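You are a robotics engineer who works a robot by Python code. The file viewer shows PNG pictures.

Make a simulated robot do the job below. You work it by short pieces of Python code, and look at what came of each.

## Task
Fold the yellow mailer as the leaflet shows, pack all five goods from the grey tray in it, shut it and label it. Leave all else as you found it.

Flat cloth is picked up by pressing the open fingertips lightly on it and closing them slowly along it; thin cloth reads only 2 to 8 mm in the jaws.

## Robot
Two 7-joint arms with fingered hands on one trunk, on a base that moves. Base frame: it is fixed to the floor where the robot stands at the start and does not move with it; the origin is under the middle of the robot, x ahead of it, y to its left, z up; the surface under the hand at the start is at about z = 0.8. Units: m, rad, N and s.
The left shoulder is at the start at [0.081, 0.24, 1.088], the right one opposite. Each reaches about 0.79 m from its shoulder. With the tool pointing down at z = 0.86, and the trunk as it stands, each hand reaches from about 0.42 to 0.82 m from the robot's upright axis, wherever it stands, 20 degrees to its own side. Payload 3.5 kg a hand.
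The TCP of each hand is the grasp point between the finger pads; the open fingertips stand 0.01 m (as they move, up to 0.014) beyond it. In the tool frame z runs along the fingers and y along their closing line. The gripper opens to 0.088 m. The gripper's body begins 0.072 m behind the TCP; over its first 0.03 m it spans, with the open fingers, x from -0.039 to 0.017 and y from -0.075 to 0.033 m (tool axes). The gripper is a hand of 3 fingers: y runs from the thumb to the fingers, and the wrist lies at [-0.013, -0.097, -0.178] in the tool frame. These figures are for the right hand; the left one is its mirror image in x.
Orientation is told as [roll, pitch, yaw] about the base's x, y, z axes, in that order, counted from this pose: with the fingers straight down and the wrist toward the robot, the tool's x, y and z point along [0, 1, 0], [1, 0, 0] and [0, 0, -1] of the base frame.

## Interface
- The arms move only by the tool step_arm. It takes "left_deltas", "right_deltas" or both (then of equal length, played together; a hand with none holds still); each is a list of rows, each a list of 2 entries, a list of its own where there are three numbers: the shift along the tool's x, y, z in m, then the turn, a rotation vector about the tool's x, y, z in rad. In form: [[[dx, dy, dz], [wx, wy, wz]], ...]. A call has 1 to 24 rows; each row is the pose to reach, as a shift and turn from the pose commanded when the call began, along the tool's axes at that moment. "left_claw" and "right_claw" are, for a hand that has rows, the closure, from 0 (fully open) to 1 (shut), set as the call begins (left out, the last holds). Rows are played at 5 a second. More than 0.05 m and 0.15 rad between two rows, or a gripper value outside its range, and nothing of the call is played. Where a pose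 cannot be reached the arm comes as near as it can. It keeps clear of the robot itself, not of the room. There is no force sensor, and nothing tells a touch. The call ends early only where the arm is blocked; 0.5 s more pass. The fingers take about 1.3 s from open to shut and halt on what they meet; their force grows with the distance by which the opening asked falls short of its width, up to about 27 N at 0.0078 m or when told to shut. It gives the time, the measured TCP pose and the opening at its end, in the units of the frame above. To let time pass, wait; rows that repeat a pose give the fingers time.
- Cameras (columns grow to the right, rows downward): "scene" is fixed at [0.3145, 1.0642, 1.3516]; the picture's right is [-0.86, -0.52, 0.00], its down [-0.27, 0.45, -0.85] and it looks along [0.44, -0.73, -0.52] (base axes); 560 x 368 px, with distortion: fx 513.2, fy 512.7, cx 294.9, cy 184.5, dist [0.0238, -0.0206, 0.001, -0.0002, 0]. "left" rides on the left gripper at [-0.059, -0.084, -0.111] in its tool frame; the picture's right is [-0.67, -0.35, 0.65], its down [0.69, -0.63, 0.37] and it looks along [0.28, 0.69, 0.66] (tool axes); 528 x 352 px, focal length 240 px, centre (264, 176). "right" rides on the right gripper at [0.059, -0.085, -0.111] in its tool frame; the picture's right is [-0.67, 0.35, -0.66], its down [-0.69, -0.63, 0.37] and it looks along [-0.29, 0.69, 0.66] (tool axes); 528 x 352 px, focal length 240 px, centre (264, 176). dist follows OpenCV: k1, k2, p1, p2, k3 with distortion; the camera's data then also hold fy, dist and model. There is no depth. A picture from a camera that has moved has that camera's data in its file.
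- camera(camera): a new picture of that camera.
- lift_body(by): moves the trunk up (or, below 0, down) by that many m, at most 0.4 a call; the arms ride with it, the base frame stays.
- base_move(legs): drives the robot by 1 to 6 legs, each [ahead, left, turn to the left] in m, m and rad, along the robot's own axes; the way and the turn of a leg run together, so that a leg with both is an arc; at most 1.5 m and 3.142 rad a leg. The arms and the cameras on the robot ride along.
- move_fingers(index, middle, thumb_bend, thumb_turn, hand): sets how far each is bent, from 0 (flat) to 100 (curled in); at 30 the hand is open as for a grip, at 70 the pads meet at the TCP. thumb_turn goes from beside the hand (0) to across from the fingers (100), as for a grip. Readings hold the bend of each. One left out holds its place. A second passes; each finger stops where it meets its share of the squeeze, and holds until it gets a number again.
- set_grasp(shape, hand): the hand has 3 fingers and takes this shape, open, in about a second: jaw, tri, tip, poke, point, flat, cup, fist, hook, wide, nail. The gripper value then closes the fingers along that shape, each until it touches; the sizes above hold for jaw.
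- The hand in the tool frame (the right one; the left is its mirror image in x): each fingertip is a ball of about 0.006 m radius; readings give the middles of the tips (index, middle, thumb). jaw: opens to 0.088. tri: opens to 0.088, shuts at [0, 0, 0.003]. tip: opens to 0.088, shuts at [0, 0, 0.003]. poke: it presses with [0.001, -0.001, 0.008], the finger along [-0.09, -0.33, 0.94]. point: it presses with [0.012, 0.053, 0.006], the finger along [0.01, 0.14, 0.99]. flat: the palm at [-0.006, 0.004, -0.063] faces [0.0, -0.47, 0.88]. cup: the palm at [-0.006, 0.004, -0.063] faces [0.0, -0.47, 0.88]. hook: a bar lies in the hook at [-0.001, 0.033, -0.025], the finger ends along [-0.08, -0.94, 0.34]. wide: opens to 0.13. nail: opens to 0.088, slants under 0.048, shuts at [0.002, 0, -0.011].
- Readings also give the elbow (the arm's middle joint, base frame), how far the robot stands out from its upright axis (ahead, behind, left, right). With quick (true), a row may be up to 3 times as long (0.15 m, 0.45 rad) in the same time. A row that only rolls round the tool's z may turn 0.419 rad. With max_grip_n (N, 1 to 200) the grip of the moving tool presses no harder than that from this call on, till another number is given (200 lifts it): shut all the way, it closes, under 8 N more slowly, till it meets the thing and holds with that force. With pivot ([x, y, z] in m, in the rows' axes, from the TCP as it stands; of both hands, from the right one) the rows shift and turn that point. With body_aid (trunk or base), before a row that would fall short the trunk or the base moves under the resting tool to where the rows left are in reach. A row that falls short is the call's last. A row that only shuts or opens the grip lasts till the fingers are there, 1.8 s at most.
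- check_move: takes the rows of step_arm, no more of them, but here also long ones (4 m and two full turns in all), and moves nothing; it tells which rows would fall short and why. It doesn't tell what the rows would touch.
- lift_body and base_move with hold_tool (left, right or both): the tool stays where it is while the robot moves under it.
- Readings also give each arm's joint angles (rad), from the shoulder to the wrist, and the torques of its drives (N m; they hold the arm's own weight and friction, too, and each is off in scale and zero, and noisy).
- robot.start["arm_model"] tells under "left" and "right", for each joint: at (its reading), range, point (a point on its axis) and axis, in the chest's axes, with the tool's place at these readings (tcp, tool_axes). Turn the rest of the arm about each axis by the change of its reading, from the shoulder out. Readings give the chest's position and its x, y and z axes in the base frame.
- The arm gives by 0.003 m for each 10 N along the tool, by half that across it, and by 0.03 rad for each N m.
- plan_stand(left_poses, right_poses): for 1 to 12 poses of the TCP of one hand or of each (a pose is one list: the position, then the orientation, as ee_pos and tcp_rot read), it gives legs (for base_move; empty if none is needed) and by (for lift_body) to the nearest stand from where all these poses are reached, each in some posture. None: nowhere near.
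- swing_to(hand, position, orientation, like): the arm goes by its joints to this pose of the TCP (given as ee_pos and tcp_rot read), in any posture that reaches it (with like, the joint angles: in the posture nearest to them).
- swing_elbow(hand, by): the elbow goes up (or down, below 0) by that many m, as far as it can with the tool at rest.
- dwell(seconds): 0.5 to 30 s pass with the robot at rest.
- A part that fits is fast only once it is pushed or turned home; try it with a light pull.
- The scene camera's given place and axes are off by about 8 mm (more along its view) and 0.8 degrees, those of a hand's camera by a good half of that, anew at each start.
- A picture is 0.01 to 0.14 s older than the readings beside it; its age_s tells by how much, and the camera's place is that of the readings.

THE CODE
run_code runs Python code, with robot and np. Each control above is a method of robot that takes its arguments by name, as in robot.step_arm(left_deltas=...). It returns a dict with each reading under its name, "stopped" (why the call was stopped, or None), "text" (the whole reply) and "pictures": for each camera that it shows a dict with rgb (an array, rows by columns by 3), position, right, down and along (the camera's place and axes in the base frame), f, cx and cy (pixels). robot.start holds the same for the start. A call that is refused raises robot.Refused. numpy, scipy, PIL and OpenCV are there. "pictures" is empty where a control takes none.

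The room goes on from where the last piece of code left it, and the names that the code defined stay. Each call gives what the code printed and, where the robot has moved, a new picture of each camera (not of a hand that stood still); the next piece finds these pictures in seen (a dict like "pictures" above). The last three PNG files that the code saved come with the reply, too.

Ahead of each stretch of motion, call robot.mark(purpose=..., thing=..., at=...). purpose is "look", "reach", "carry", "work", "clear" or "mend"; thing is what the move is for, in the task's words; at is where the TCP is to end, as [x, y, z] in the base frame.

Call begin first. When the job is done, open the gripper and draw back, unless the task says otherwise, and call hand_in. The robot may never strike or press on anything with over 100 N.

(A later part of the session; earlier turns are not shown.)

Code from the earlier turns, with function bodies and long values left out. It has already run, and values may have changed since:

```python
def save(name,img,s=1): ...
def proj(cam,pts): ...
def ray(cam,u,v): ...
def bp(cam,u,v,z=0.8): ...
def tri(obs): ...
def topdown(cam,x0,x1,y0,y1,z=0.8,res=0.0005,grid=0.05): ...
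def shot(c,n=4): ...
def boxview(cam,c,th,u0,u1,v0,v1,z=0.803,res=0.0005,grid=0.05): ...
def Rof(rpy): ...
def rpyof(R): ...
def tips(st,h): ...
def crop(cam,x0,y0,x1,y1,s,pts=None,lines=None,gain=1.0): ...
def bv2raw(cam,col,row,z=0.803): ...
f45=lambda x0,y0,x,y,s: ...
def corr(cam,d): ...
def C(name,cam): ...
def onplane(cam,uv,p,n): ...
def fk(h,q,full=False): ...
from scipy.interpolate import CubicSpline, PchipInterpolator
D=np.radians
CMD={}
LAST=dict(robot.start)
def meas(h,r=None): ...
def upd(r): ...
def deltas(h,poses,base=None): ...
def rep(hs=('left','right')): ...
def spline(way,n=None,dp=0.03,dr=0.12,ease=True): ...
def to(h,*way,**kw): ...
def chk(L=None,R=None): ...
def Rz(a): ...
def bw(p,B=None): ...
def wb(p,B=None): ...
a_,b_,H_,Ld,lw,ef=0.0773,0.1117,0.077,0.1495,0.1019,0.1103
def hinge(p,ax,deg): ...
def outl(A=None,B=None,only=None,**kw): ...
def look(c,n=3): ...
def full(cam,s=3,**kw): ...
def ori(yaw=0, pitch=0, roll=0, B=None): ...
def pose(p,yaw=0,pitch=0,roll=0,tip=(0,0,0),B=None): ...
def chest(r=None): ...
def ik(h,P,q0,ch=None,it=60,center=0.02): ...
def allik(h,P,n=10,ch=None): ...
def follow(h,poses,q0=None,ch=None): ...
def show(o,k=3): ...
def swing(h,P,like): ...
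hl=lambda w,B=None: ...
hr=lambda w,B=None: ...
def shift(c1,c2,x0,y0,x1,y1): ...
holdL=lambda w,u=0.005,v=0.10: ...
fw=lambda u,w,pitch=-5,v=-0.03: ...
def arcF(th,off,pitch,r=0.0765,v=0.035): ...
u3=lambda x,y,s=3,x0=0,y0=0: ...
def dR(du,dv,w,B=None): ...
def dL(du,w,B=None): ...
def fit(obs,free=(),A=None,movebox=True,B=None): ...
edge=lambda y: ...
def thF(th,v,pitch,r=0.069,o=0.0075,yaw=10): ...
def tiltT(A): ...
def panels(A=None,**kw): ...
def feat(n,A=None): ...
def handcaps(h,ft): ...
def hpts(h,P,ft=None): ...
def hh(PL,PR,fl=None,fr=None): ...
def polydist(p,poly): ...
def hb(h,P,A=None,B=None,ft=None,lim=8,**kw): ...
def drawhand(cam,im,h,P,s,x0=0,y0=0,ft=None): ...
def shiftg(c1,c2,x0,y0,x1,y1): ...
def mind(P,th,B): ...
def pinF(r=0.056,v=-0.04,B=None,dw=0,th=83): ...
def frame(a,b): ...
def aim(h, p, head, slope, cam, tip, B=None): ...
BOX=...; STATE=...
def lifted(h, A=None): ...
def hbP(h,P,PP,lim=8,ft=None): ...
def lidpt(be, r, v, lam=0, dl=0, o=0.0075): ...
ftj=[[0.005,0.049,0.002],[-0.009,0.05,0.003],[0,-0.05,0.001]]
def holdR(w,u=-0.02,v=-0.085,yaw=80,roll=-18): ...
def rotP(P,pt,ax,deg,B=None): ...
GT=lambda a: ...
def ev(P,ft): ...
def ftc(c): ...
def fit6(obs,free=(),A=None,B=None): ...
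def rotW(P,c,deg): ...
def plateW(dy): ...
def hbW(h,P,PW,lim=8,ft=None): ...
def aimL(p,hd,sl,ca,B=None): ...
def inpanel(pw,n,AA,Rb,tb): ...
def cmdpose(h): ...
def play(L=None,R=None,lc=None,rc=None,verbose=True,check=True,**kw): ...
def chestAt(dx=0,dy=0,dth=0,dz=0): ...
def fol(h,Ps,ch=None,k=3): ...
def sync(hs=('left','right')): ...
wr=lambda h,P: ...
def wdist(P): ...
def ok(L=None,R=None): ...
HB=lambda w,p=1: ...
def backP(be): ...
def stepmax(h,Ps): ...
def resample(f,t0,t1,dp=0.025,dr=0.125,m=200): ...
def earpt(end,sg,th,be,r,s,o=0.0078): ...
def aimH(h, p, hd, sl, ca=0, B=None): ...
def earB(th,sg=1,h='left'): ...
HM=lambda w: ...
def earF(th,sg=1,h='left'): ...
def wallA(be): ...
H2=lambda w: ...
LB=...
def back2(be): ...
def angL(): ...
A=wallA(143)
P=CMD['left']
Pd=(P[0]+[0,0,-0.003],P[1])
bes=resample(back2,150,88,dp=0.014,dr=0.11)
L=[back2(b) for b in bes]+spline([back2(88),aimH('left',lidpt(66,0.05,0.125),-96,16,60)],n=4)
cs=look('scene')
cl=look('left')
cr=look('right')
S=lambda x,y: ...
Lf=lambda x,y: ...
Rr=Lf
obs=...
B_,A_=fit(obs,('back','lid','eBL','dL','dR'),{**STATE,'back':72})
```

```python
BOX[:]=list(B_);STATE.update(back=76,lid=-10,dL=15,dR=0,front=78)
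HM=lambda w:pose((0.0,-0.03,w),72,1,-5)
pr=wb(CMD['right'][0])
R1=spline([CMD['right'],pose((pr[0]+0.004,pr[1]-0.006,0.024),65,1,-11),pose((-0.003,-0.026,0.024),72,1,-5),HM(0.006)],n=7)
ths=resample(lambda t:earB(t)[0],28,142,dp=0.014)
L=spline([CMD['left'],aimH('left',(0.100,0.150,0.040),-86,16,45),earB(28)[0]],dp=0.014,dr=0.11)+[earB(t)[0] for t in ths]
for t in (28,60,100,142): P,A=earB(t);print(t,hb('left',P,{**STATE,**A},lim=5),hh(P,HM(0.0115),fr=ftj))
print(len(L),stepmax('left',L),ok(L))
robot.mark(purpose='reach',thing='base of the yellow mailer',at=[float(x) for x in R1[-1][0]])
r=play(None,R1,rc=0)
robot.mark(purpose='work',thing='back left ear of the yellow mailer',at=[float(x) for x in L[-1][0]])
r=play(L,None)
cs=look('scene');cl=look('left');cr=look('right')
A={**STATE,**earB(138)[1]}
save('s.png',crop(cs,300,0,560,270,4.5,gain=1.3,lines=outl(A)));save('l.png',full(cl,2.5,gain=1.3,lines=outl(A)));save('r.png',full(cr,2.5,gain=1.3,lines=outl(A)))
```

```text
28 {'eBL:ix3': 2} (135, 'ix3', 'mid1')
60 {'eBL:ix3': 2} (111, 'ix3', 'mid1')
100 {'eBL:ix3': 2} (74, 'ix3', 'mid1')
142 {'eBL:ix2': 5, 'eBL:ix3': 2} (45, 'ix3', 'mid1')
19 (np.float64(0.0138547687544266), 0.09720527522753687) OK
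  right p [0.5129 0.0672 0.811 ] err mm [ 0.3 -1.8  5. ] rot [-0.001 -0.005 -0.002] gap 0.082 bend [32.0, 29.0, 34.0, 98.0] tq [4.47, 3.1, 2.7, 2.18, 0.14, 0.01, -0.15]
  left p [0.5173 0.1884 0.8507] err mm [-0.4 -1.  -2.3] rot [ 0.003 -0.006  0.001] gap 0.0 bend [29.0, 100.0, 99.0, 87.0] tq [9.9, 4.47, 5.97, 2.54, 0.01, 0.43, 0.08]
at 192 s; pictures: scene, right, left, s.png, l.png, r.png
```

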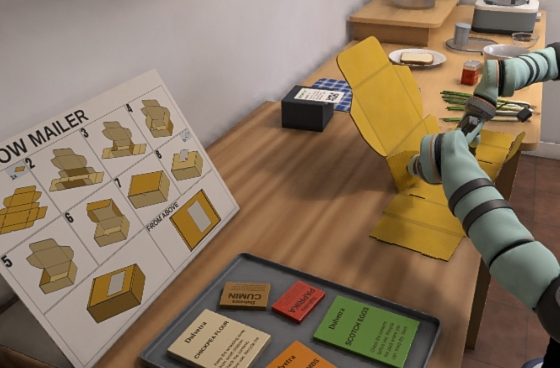

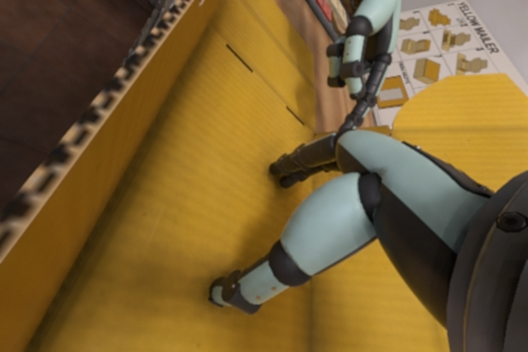

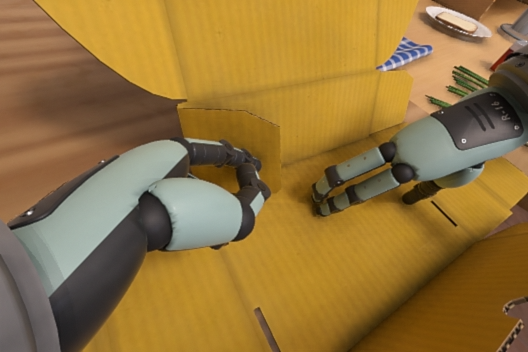

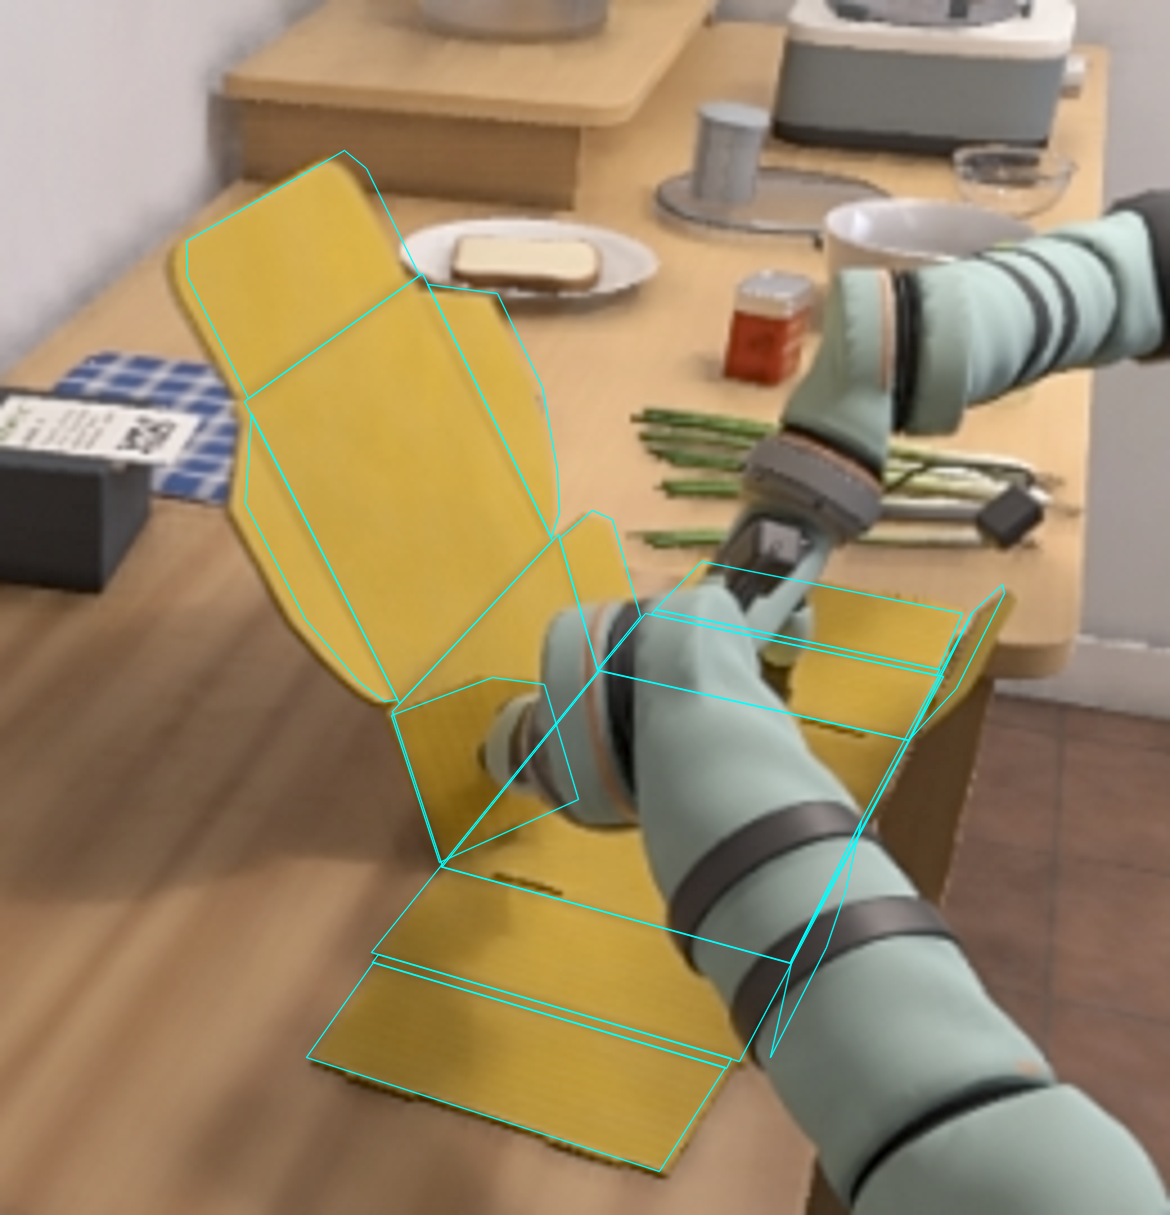

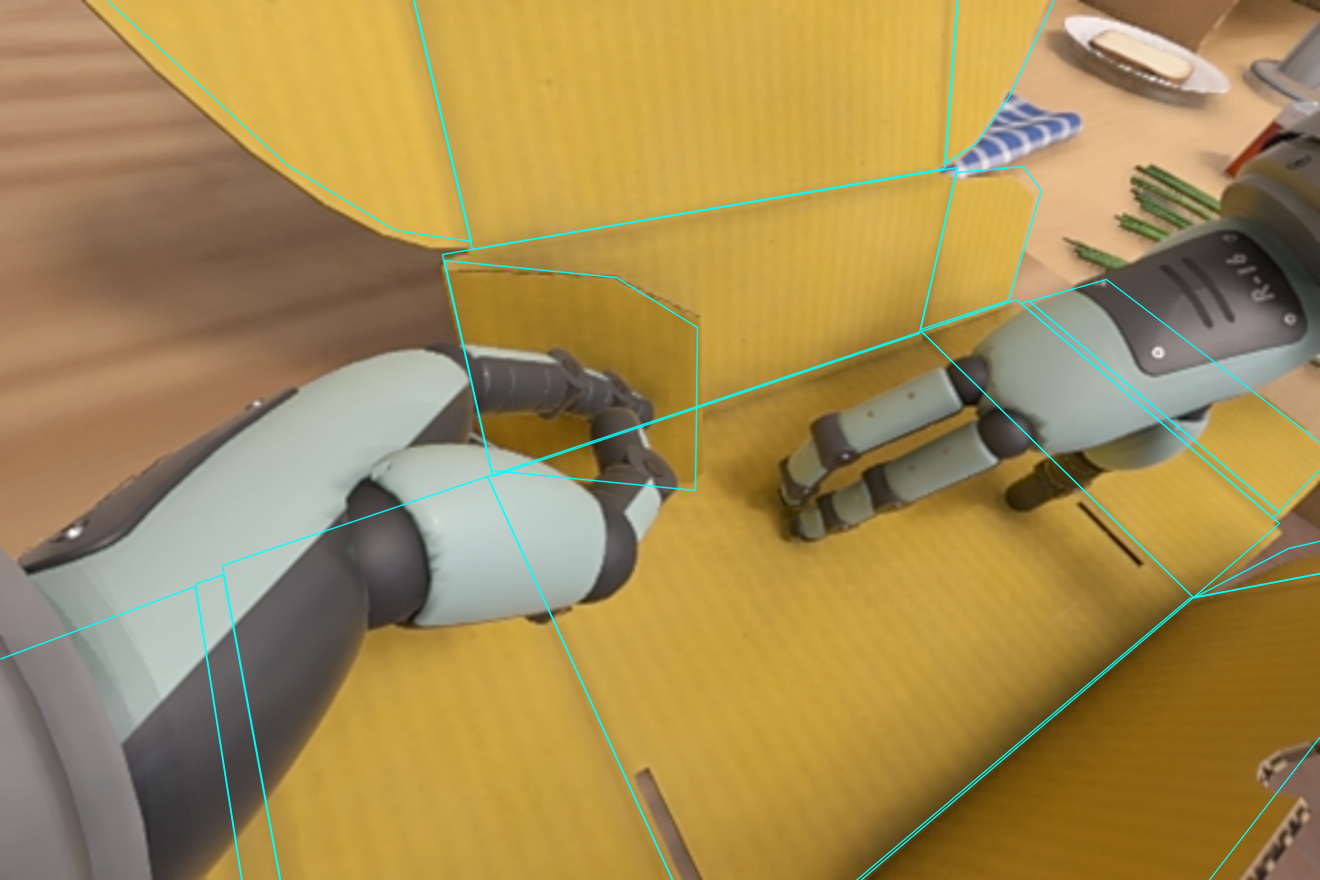

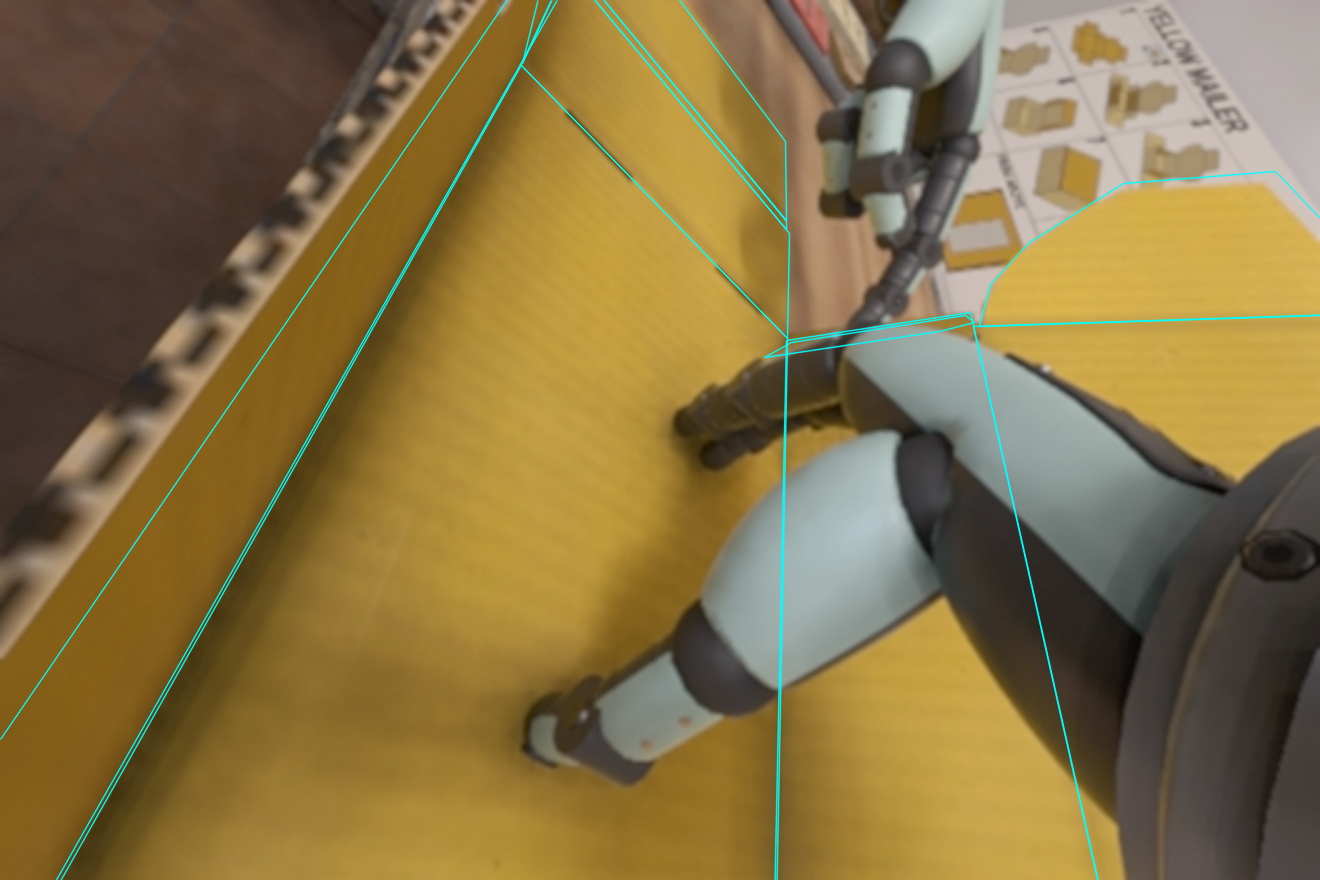

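```python
ths=resample(lambda t:earF(t)[0],-12,142,dp=0.016)
K=[CMD['left'],earB(105)[0],aimH('left',(0.030,0.140,0.062),-64,28,15),aimH('left',(-0.03,0.165,0.092),-55,33,10),aimH('left',(-0.100,0.168,0.098),-46,35,10),aimH('left',(-0.120,0.166,0.072),-45,35,10),earF(-18)[0]]
L1=spline(K,dp=0.028);L2=[earF(t)[0] for t in ths]
print([hb('left',P,{**STATE,'eBL':70},lim=4) for P in L1[3:]]);print(stepmax('left',L1+L2),ok(L1+L2),len(L1),len(L2))
r=upd(robot.dwell(seconds=2))
robot.mark(purpose='reach',thing='front left ear of the yellow mailer',at=[float(x) for x in L1[-1][0]])
r=play(L1,None)
cl1=look('left')
robot.mark(purpose='work',thing='front left ear of the yellow mailer',at=[float(x) for x in L2[-1][0]])
r=play(L2,None)
cs=look('scene');cl=look('left');cr=look('right')
A={**STATE,**earF(138)[1],'eBL':70}
save('s.png',crop(cs,300,0,560,270,4.5,gain=1.3,lines=outl(A)));save('l.png',full(cl,2.5,gain=1.3,lines=outl(A)));save('r.png',full(cr,2.5,gain=1.3,lines=outl(A)))
```

```text
[{}, {}, {}, {}, {}, {}, {}, {}, {'eFL:ix2': 2}]
(np.float64(0.029690182996248177), 0.10882309623653566) left hand would fall short: row 9, 10, 11, 12 (row 9: joint 4 at its end (1 is at the shoulder); short by 0.019 m and 0.052 rad; another posture of the arm reaches the la 12 9
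Traceback (most recent call last):
  File "code101", line 8, in <module>
    r=play(L1,None)
  File "code77", line 14, in play
    if 'every row is in reach' not in t: raise RuntimeError(t[:700])
                                         ^^^^^^^^^^^^^^^^^^^^^^^^^^^
RuntimeError: left hand would fall short: row 9, 10, 11, 12 (row 9: joint 4 at its end (1 is at the shoulder); short by 0.019 m and 0.052 rad; another posture of the arm reaches the last pose; with body_aid the robot looks for a place from which the rows are in reach)
left fingertips at the last pose, as now bent (base frame): [[0.404, 0.259, 0.839], [0.347, 0.299, 0.875], [0.382, 0.271, 0.865]]
at 197 s; pictures: scene
```

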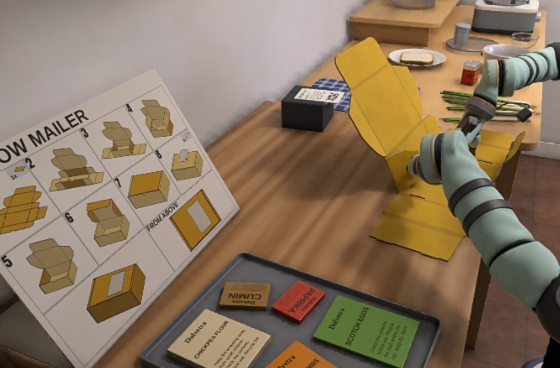

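```python
def earF(th,sg=1,h='left'):
    be=STATE['front']+14*np.cos(D(th))*np.clip(th/60,0,1)
    o=np.interp(th,[0,35],[0.011,0.0078])
    return aimH(h,earpt('F',sg,th,be,0.042,0.055,o),sg*np.interp(th,[0,60,145],[-68,-72,-88]),np.interp(th,[0,145],[25,42]),15),{'front':be,'eF'+'RL'[sg>0]:max(th,-8)}
ths=resample(lambda t:earF(t)[0],-18,142,dp=0.015)
K=[CMD['left'],earB(105)[0],aimH('left',(0.028,0.145,0.060),-66,26,15),aimH('left',(-0.03,0.178,0.085),-68,25,15),aimH('left',(-0.092,0.183,0.092),-68,25,15),aimH('left',(-0.119,0.172,0.068),-68,25,15),earF(-18)[0]]
L1=spline(K,dp=0.028);L2=[earF(t)[0] for t in ths]
print([(hb('left',P,{**STATE,'eBL':70},lim=4),round(wdist(P),3)) for P in L1[3:]]);print(stepmax('left',L1+L2),ok(L1+L2),len(L1),len(L2))
for t in (0,30,60,100,142): P,A=earF(t);print(t,hb('left',P,{**STATE,**A,'eBL':70},lim=5),hh(P,HM(0.0115),fr=ftj))
```

```text
[({}, np.float64(0.394)), ({}, np.float64(0.381)), ({}, np.float64(0.362)), ({}, np.float64(0.341)), ({}, np.float64(0.318)), ({}, np.float64(0.299)), ({}, np.float64(0.284)), ({}, np.float64(0.286)), ({'eFL:ix1': -1, 'eFL:ix2': -2}, np.float64(0.295))]
(np.float64(0.029114138986876526), 0.06478286432673945) OK 12 11
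0 {'eFL:ix1': 3, 'eFL:ix2': -6, 'eFL:ix3': -3} (166, 'ix3', 'ix1')
30 {'eFL:ix2': -1, 'eFL:ix3': 0} (146, 'ix3', 'ix1')
60 {'eFL:ix2': 4, 'eFL:ix3': 1} (121, 'ix3', 'ix1')
100 {'eFL:ix3': 1} (86, 'ix3', 'ix1')
142 {'eFL:ix3': 2} (67, 'ix2', 'ix1')
at 199 s; pictures: scene
```

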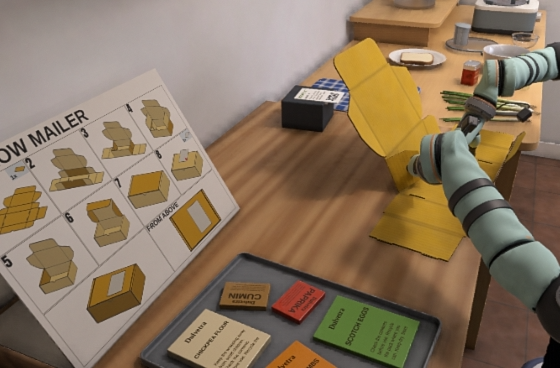

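```python
K=K[:-2]+[aimH('left',(-0.119,0.174,0.072),-68,25,15),aimH('left',(-0.119,0.166,0.043),-68,25,15),earF(-18)[0]]
L1=spline(K,dp=0.028);print([(hb('left',P,{**STATE,'eBL':70},lim=4)) for P in L1[5:]],ok(L1+L2))
robot.mark(purpose='reach',thing='front left ear of the yellow mailer',at=[float(x) for x in L1[-1][0]])
r=play(L1,None)
robot.mark(purpose='work',thing='front left ear of the yellow mailer',at=[float(x) for x in L2[-1][0]])
r=play(L2,None)
cs=look('scene');cl=look('left');cr=look('right')
A={**STATE,**earF(138)[1],'eBL':70}
save('s.png',crop(cs,300,0,560,270,4.5,gain=1.3,lines=outl(A)));save('l.png',full(cl,2.5,gain=1.3,lines=outl(A)));save('r.png',full(cr,2.5,gain=1.3,lines=outl(A)))
```

```text
[{}, {}, {}, {}, {}, {}, {'eFL:ix1': -1, 'eFL:ix2': -2}] OK
  left p [0.3511 0.2782 0.8366] err mm [-1.3 -3.4 -1.7] rot [-0.003 -0.003  0.005] gap 0.0808 bend [29.0, 100.0, 99.0, 87.0] tq [3.14, 7.45, 5.36, 2.8, 0.23, 0.42, 0.13]
  left p [0.4173 0.205  0.8672] err mm [-1.3 -1.6 -1.3] rot [ 0.004 -0.006  0.008] gap 0.0 bend [29.0, 100.0, 99.0, 87.0] tq [9.43, 4.62, 6.22, 1.52, 0.39, 0.48, 0.06]
at 208 s; pictures: scene, left, s.png, l.png, r.png
```

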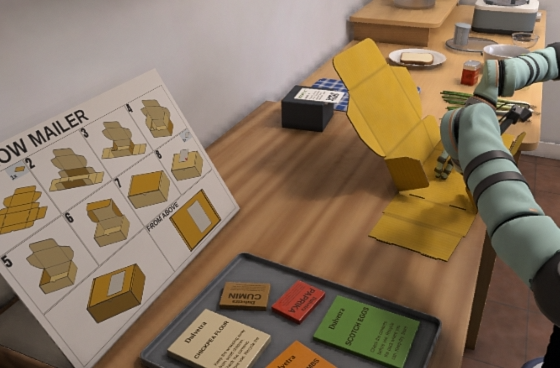

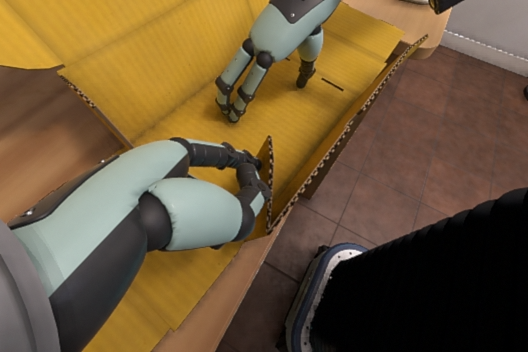

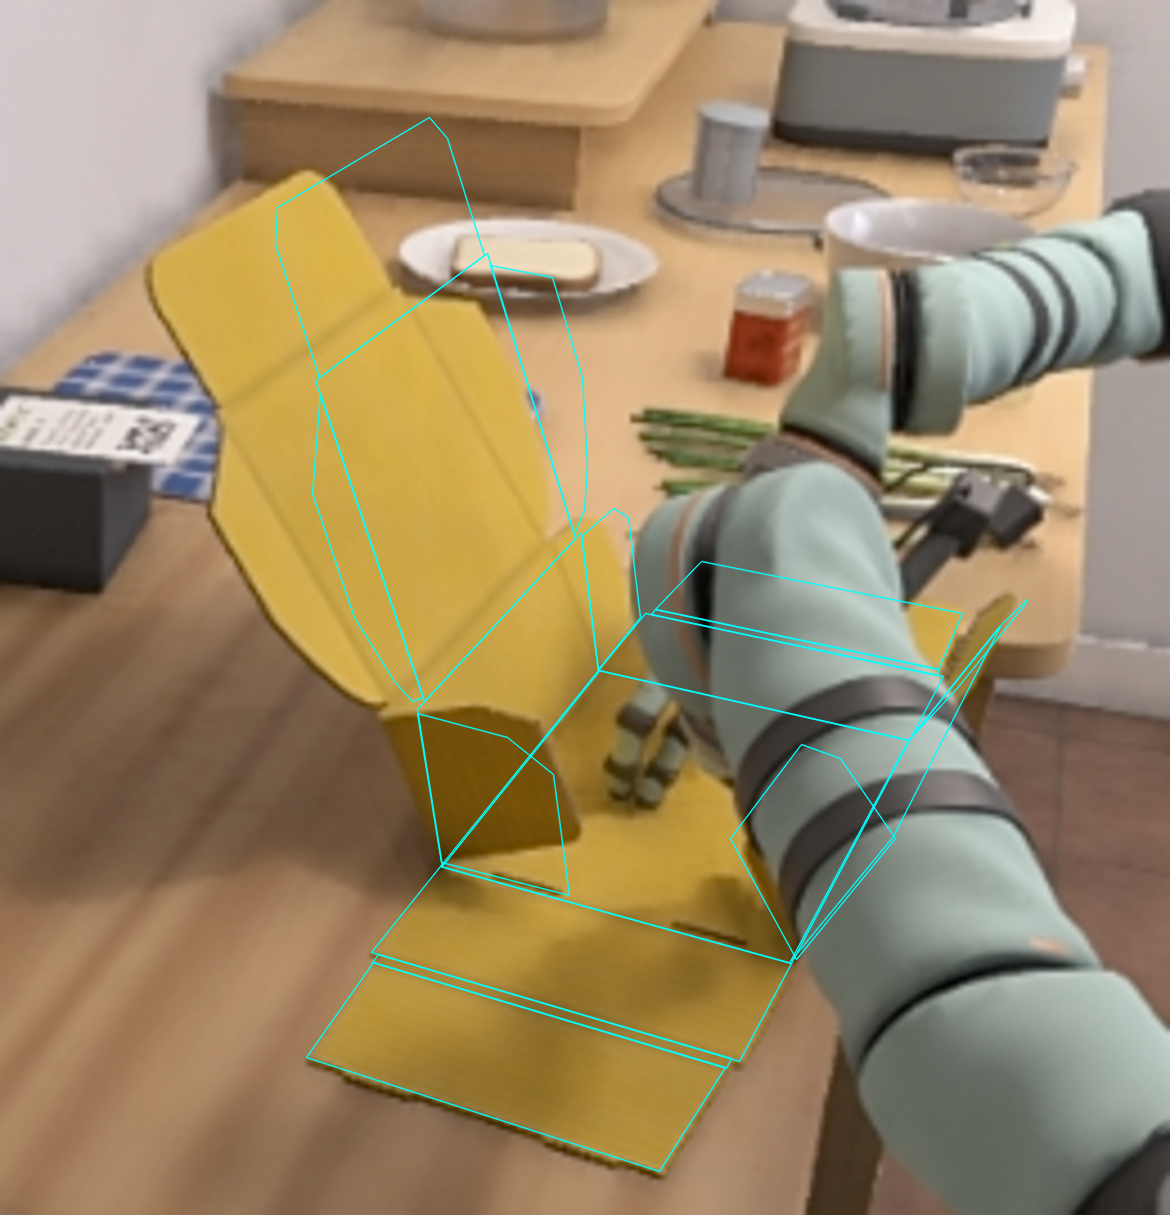

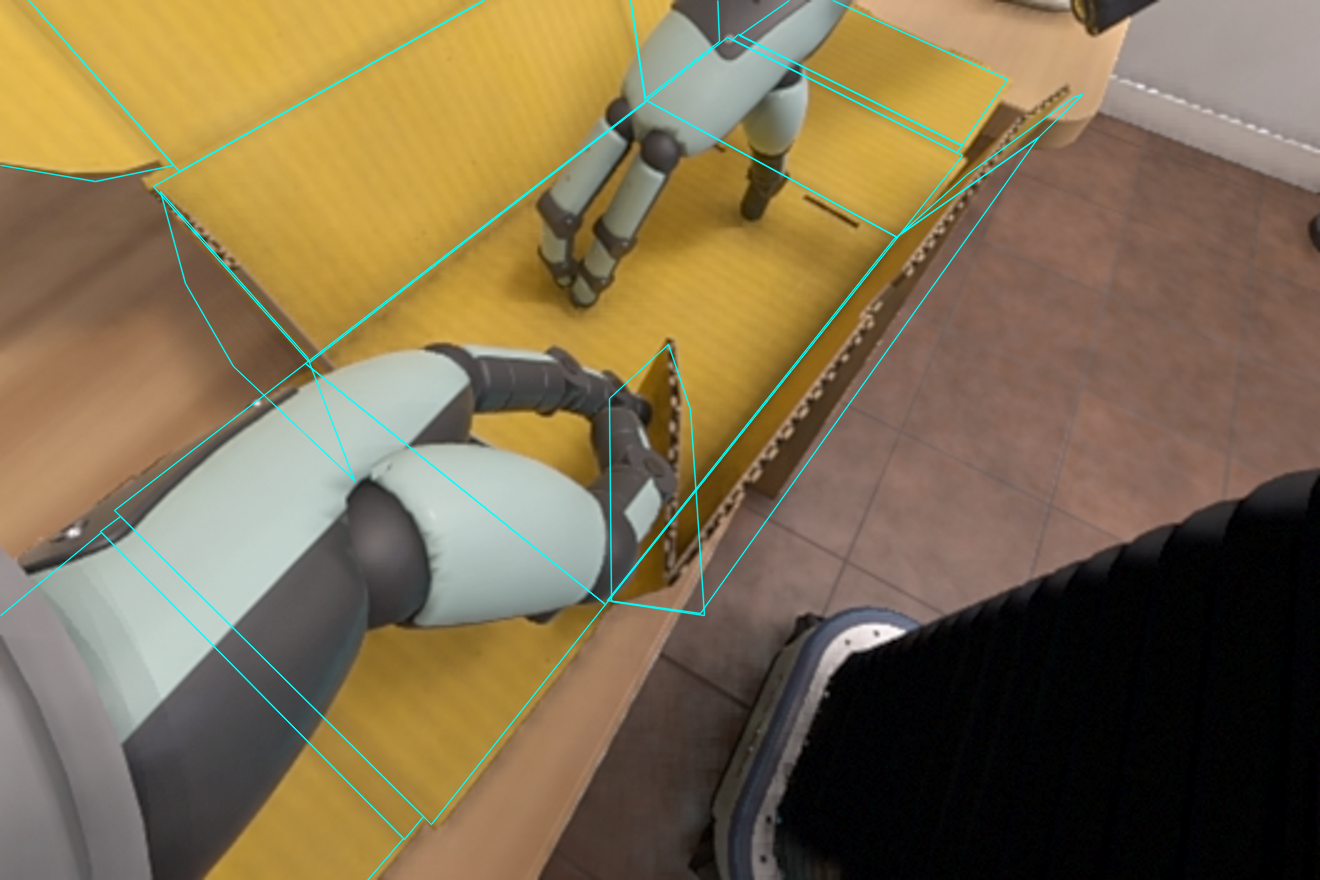

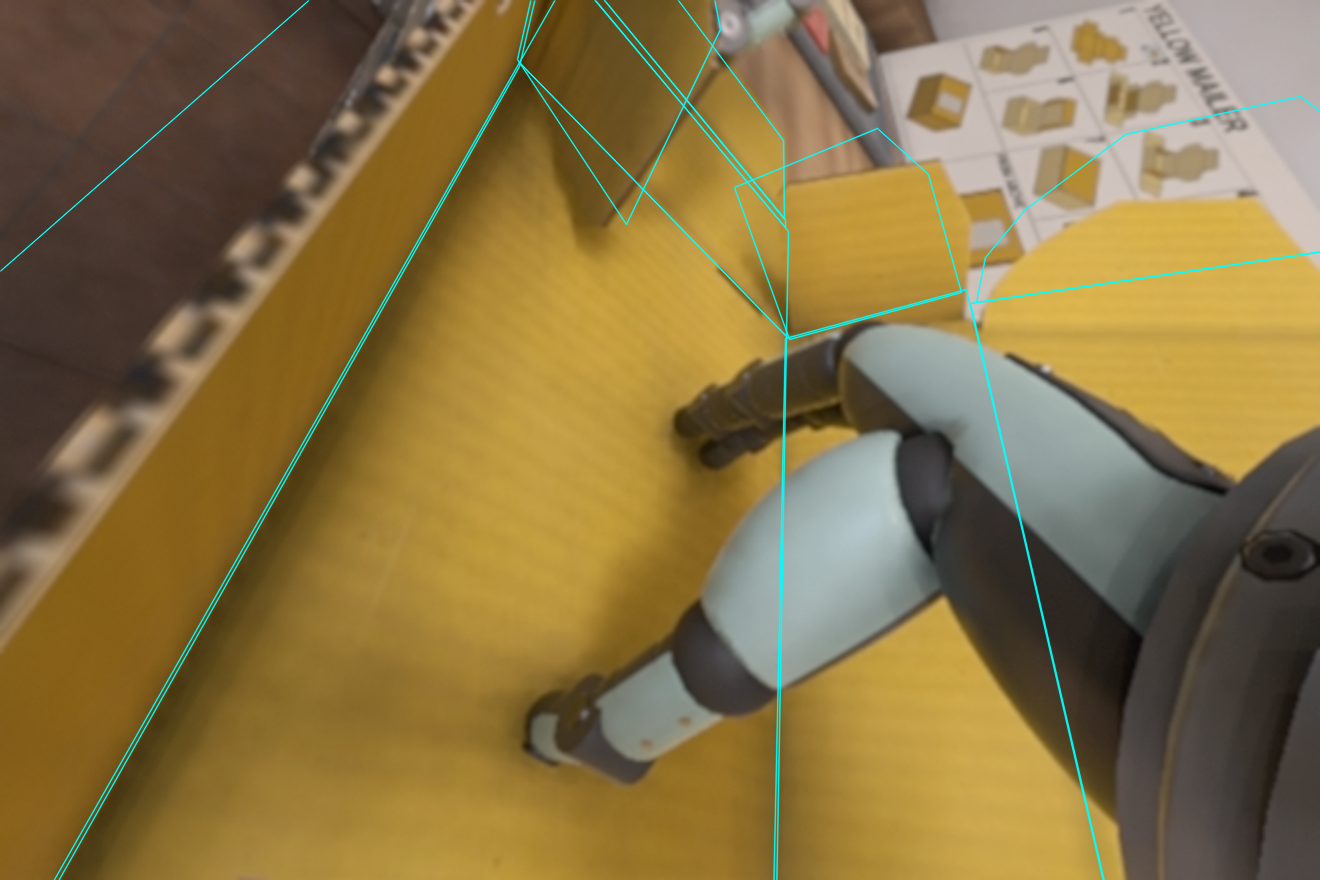

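```python
S=lambda x,y:u3(x,y,4.5,300,0);Lf=lambda x,y:u3(x,y,2.5);Rr=Lf
obs=[(cs,'B2L',S(495,875)),(cs,'B1L',S(561,892)),(cs,'F1L',S(672,923)),(cs,'F2L',S(746,942)),(cs,('iL',1),S(306,1060)),(cs,('iL',2),S(664,1174)),(cs,('lid',3),S(219,410)),(cs,('lid',2),S(398,287)),(cs,('lid',0),S(388,706)),(cs,('dL',4),S(211,512)),(cs,('dR',4),S(476,306)),(cs,('eBL',1),S(582,838)),(cs,('eBL',2),S(536,720)),(cs,('eBL',3),S(476,706)),
(cl,'F1R',Lf(806,197)),(cl,'F2R',Lf(857,225)),(cl,('eFL',2),Lf(671,341)),(cl,('eFL',4),Lf(671,583)),(cl,('eFR',2),Lf(1066,88)),(cl,('iR',2),Lf(1006,79)),
(cr,'B2L',Rr(760,312)),(cr,'B1L',Rr(716,269)),(cr,('eBL',2),Rr(940,162)),(cr,('eBL',3),Rr(970,215)),(cr,('eFL',1),Rr(606,225))]
B_,A_=fit(obs,('back','lid','eBL','dL','front','eFL','eFR'),{**STATE,'back':62,'eBL':92,'eFL':130})
```

```text
box [0.5116 0.0997] -0.2 {'back': np.float64(61.1), 'lid': np.float64(-6.7), 'eBL': np.float64(83.3), 'dL': np.float64(12.3), 'front': np.float64(75.3), 'eFL': np.float64(143.4), 'eFR': np.float64(-8.3)} res [-0.8  0.1 -0.3  0.5  0.1  0.4 -0.   0.6  0.5 -0.1 -0.3  0.  -0.1  0.7 -0.  -0.4 -0.7  0.4  0.4  0.8  0.  -0.5 -0.2  0.8 -1.1  0.7 -0.1 -0.2 -1.7 -1.1 -0.5
 -0.4 -2.4 -0.1  1.4  3.5  0.6 -0.6  1.   0.8 -0.8  1.1 -1.   0.2 -1.4  1.1 -0.6  0.9 -3.1  4.4]
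at 208 s; pictures: none, as the robot has not moved
```

```python
BOX[:]=list(B_);STATE.update(back=61,lid=-7,dL=12,front=76,eBL=83,eFL=82,eFR=-8)
HL=lambda w,u=0.036,v=0.112,roll=0:pose((u,v,w),-90,0,roll)
top=HL(0.108,0.040,0.116)
K=[CMD['left'],earF(112)[0],aimH('left',(-0.028,0.125,0.075),-84,48,10),top]
L=spline(K,dp=0.028,dr=0.13)
print(len(L),[(hb('left',P,{**STATE,'eFL':90},lim=4),hh(P,CMD['right'])[0]) for P in L],ok(L+[HL(0.005)]))
robot.mark(purpose='reach',thing='back left ear of the yellow mailer',at=[float(x) for x in HL(0.005)[0]])
r=play(L,None)
r=upd(robot.set_grasp(shape='wide',hand='left'));print(LAST['left_fingertips'],LAST['left_bend'])
cs=look('scene');cl=look('left');cr=look('right')
save('s.png',crop(cs,300,0,560,270,4.5,gain=1.3,lines=outl(STATE)));save('l.png',full(cl,2.5,gain=1.3,lines=outl(STATE)));save('r.png',full(cr,2.5,gain=1.3,lines=outl(STATE)))
```

```text
16 [({'eFL:ix1': -3, 'eFL:ix2': -6, 'eFL:th3': -2}, 77), ({'eFL:ix2': -1, 'eFL:ix3': -6}, 92), ({}, 105), ({}, 101), ({}, 99), ({}, 96), ({}, 93), ({}, 91), ({}, 88), ({}, 85), ({}, 81), ({}, 78), ({}, 74), ({}, 70), ({}, 65), ({}, 59)] OK
  left p [0.5514 0.2145 0.9058] err mm [-0.5 -1.1 -2.2] rot [ 0.005 -0.     0.002] gap 0.0 bend [29.0, 100.0, 99.0, 87.0] tq [13.12, 4.62, 5.65, 2.36, 0.2, 0.37, 0.16]
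[[-0.0052, 0.0693, -0.0121], [0.0093, 0.0651, -0.0082], [-0.0022, -0.0666, -0.0108]] [13.0, 20.0, 0.0, 82.0]
at 217 s; pictures: scene, left, s.png, l.png, r.png
```

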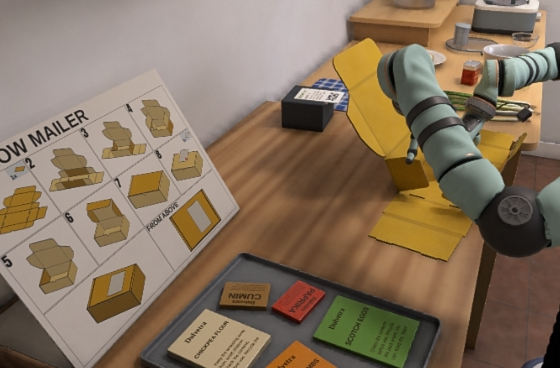

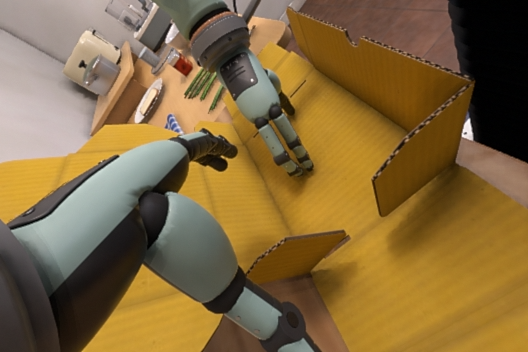

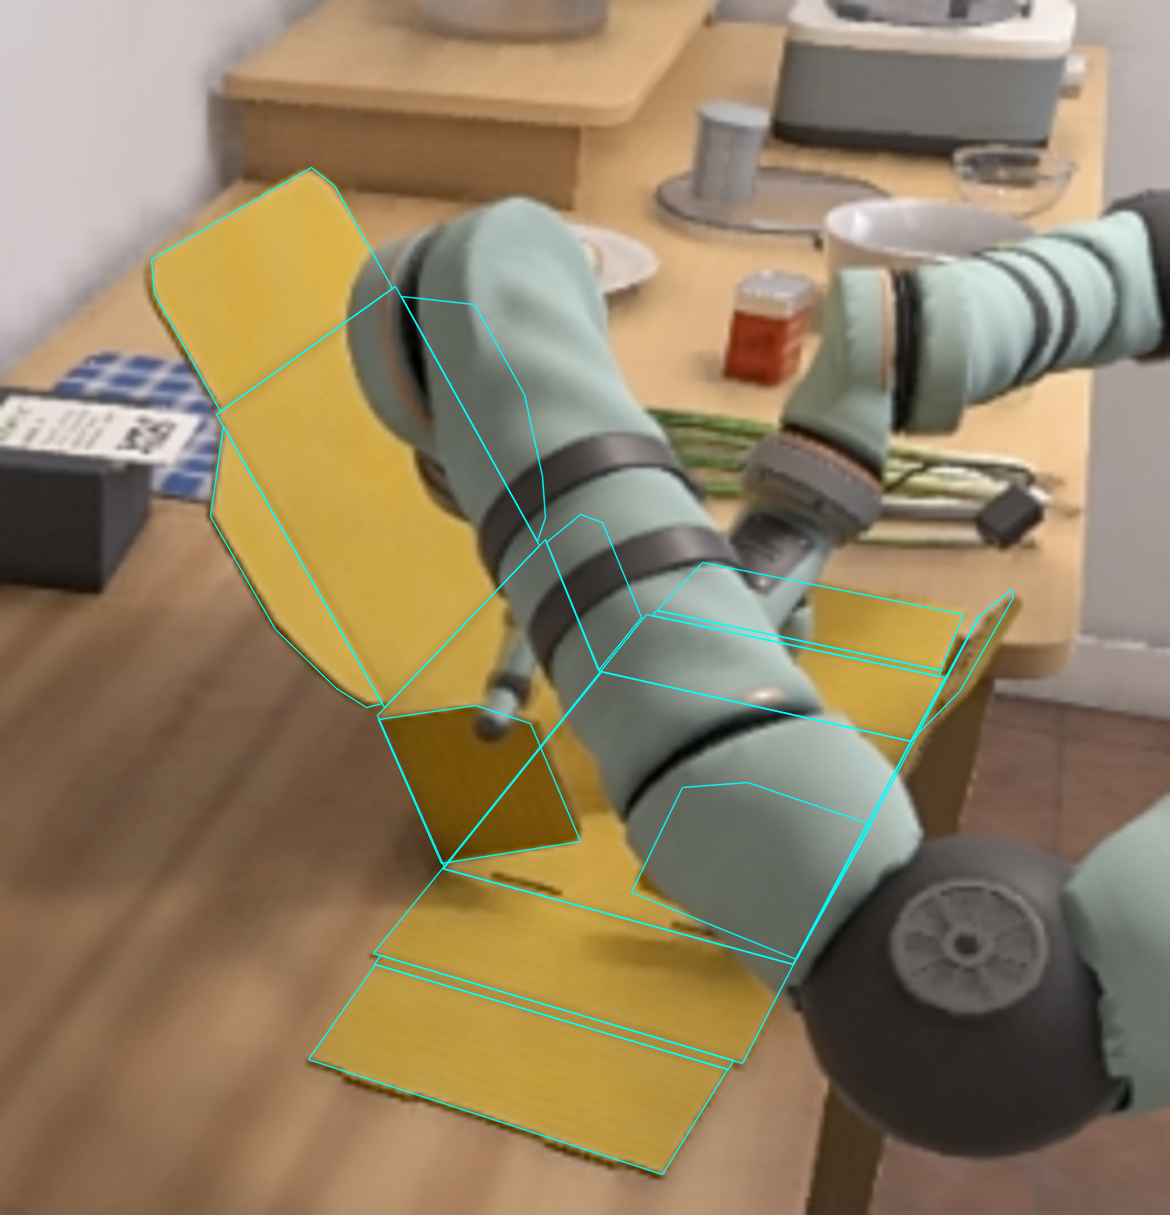

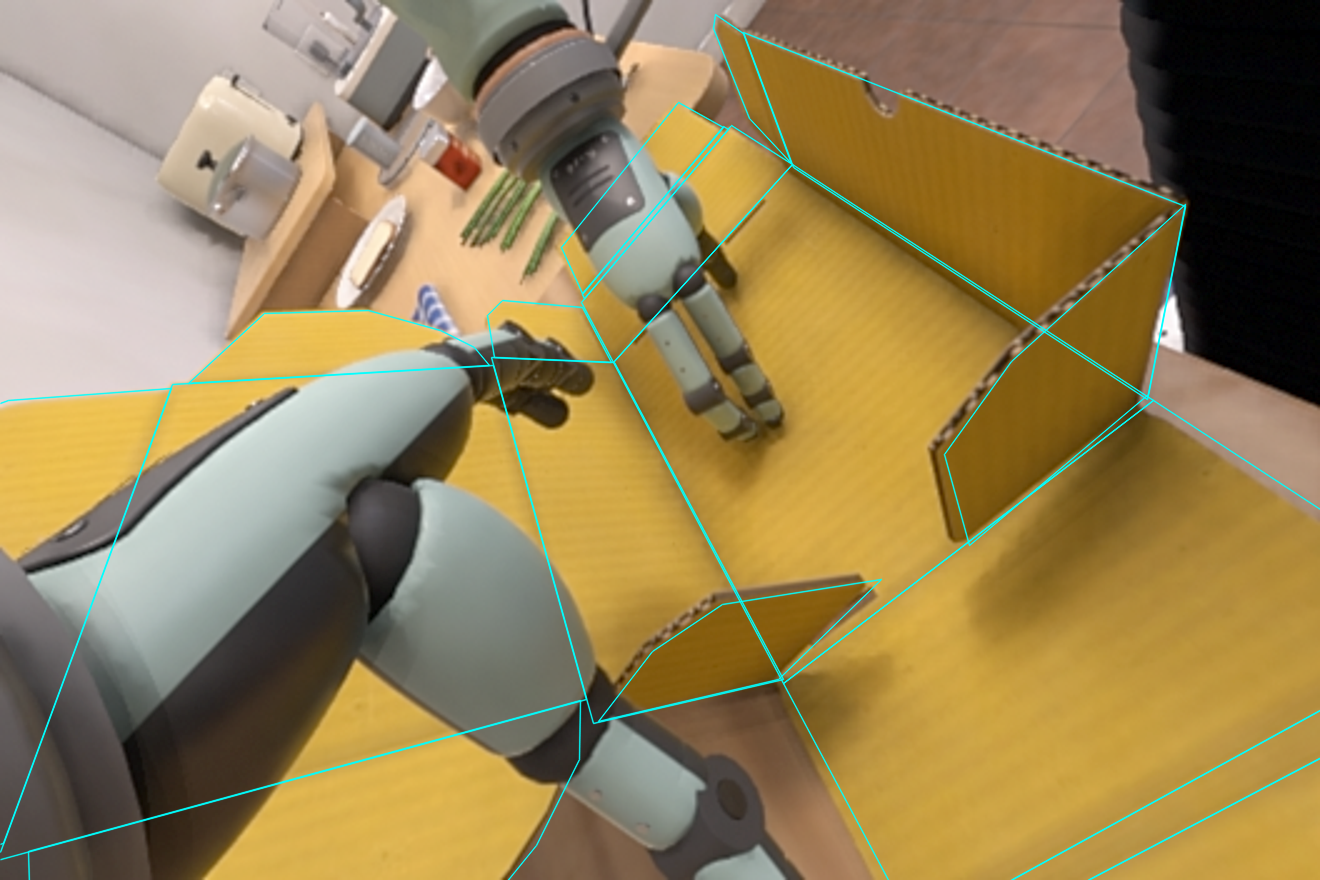

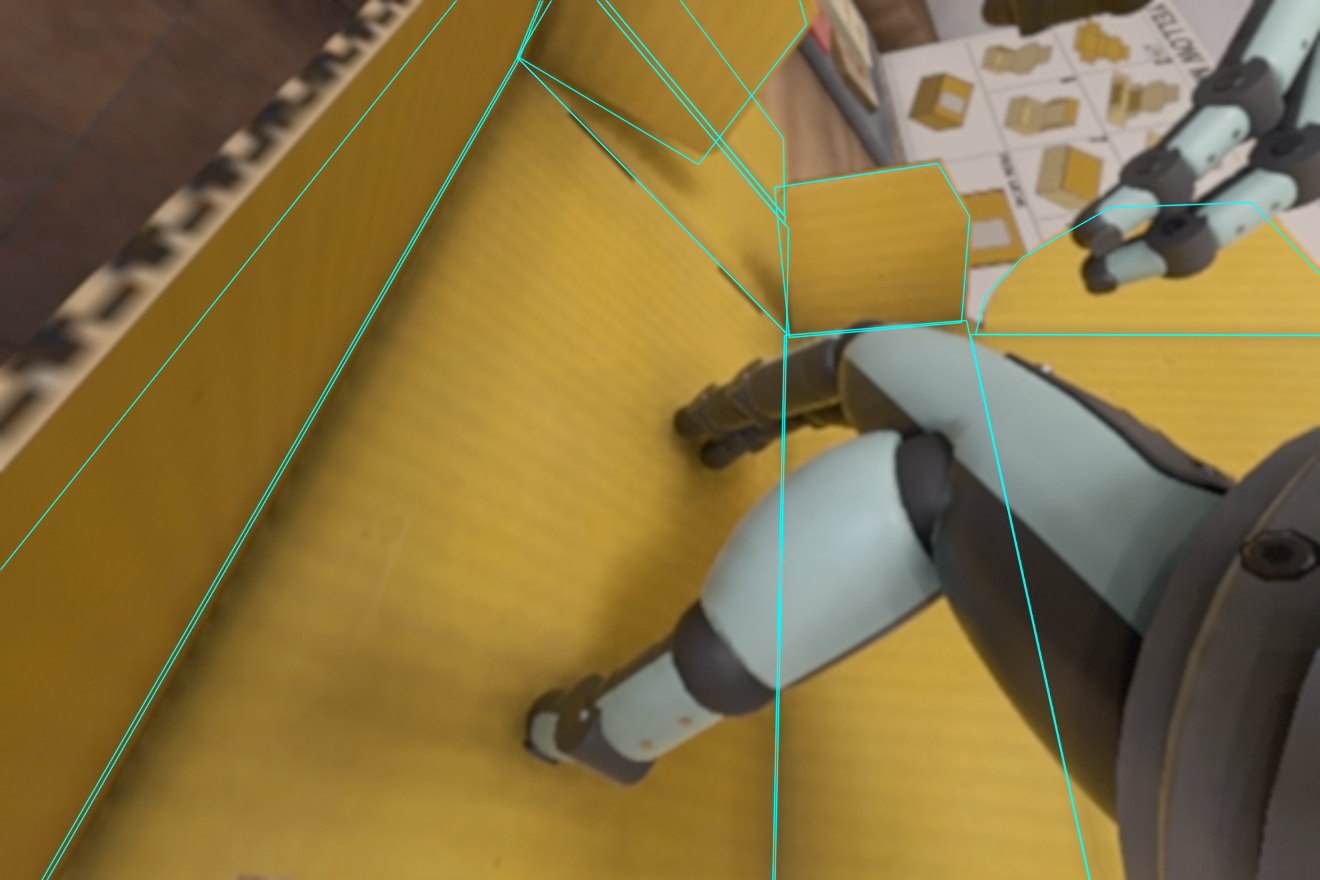

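```python
L=spline([CMD['left'],HL(0.032,0.045,0.110)],n=4)+spline([HL(0.032,0.045,0.110),HL(0.02,0.040,0.110),HL(0.006,0.031,0.110)],n=6)
print([hh(P,CMD['right'])[0] for P in L])
r=play(L,None,lc=0.13)
print(wb(tips(LAST,'left')),LAST['left_fingertips'])
cs=look('scene');cl=look('left');cr=look('right')
A={**STATE,'back':82}
save('s.png',crop(cs,300,0,560,270,4.5,gain=1.3,lines=outl(A)));save('l.png',full(cl,2.5,gain=1.3,lines=outl(A)));save('r.png',full(cr,2.5,gain=1.3,lines=outl(A)))
```

```text
[43, 32, 18, 10, 10, 9, 7, 7, 7, 7]
  left p [0.5437 0.2093 0.8065] err mm [ 0.8 -0.3  0.5] rot [ 0.003 -0.004  0.002] gap 0.1129 bend [22.0, 22.0, 0.0, 100.0] tq [10.96, 3.52, 4.38, 2.38, -0.07, 0.16, 0.11]
[[0.0269 0.0475 0.0114]
 [0.0408 0.0464 0.0106]
 [0.0321 0.1727 0.0127]] [[-0.005, 0.0621, -0.0051], [0.0089, 0.0633, -0.0043], [0.0005, -0.063, -0.006]]
at 223 s; pictures: scene, left, s.png, l.png, r.png
```

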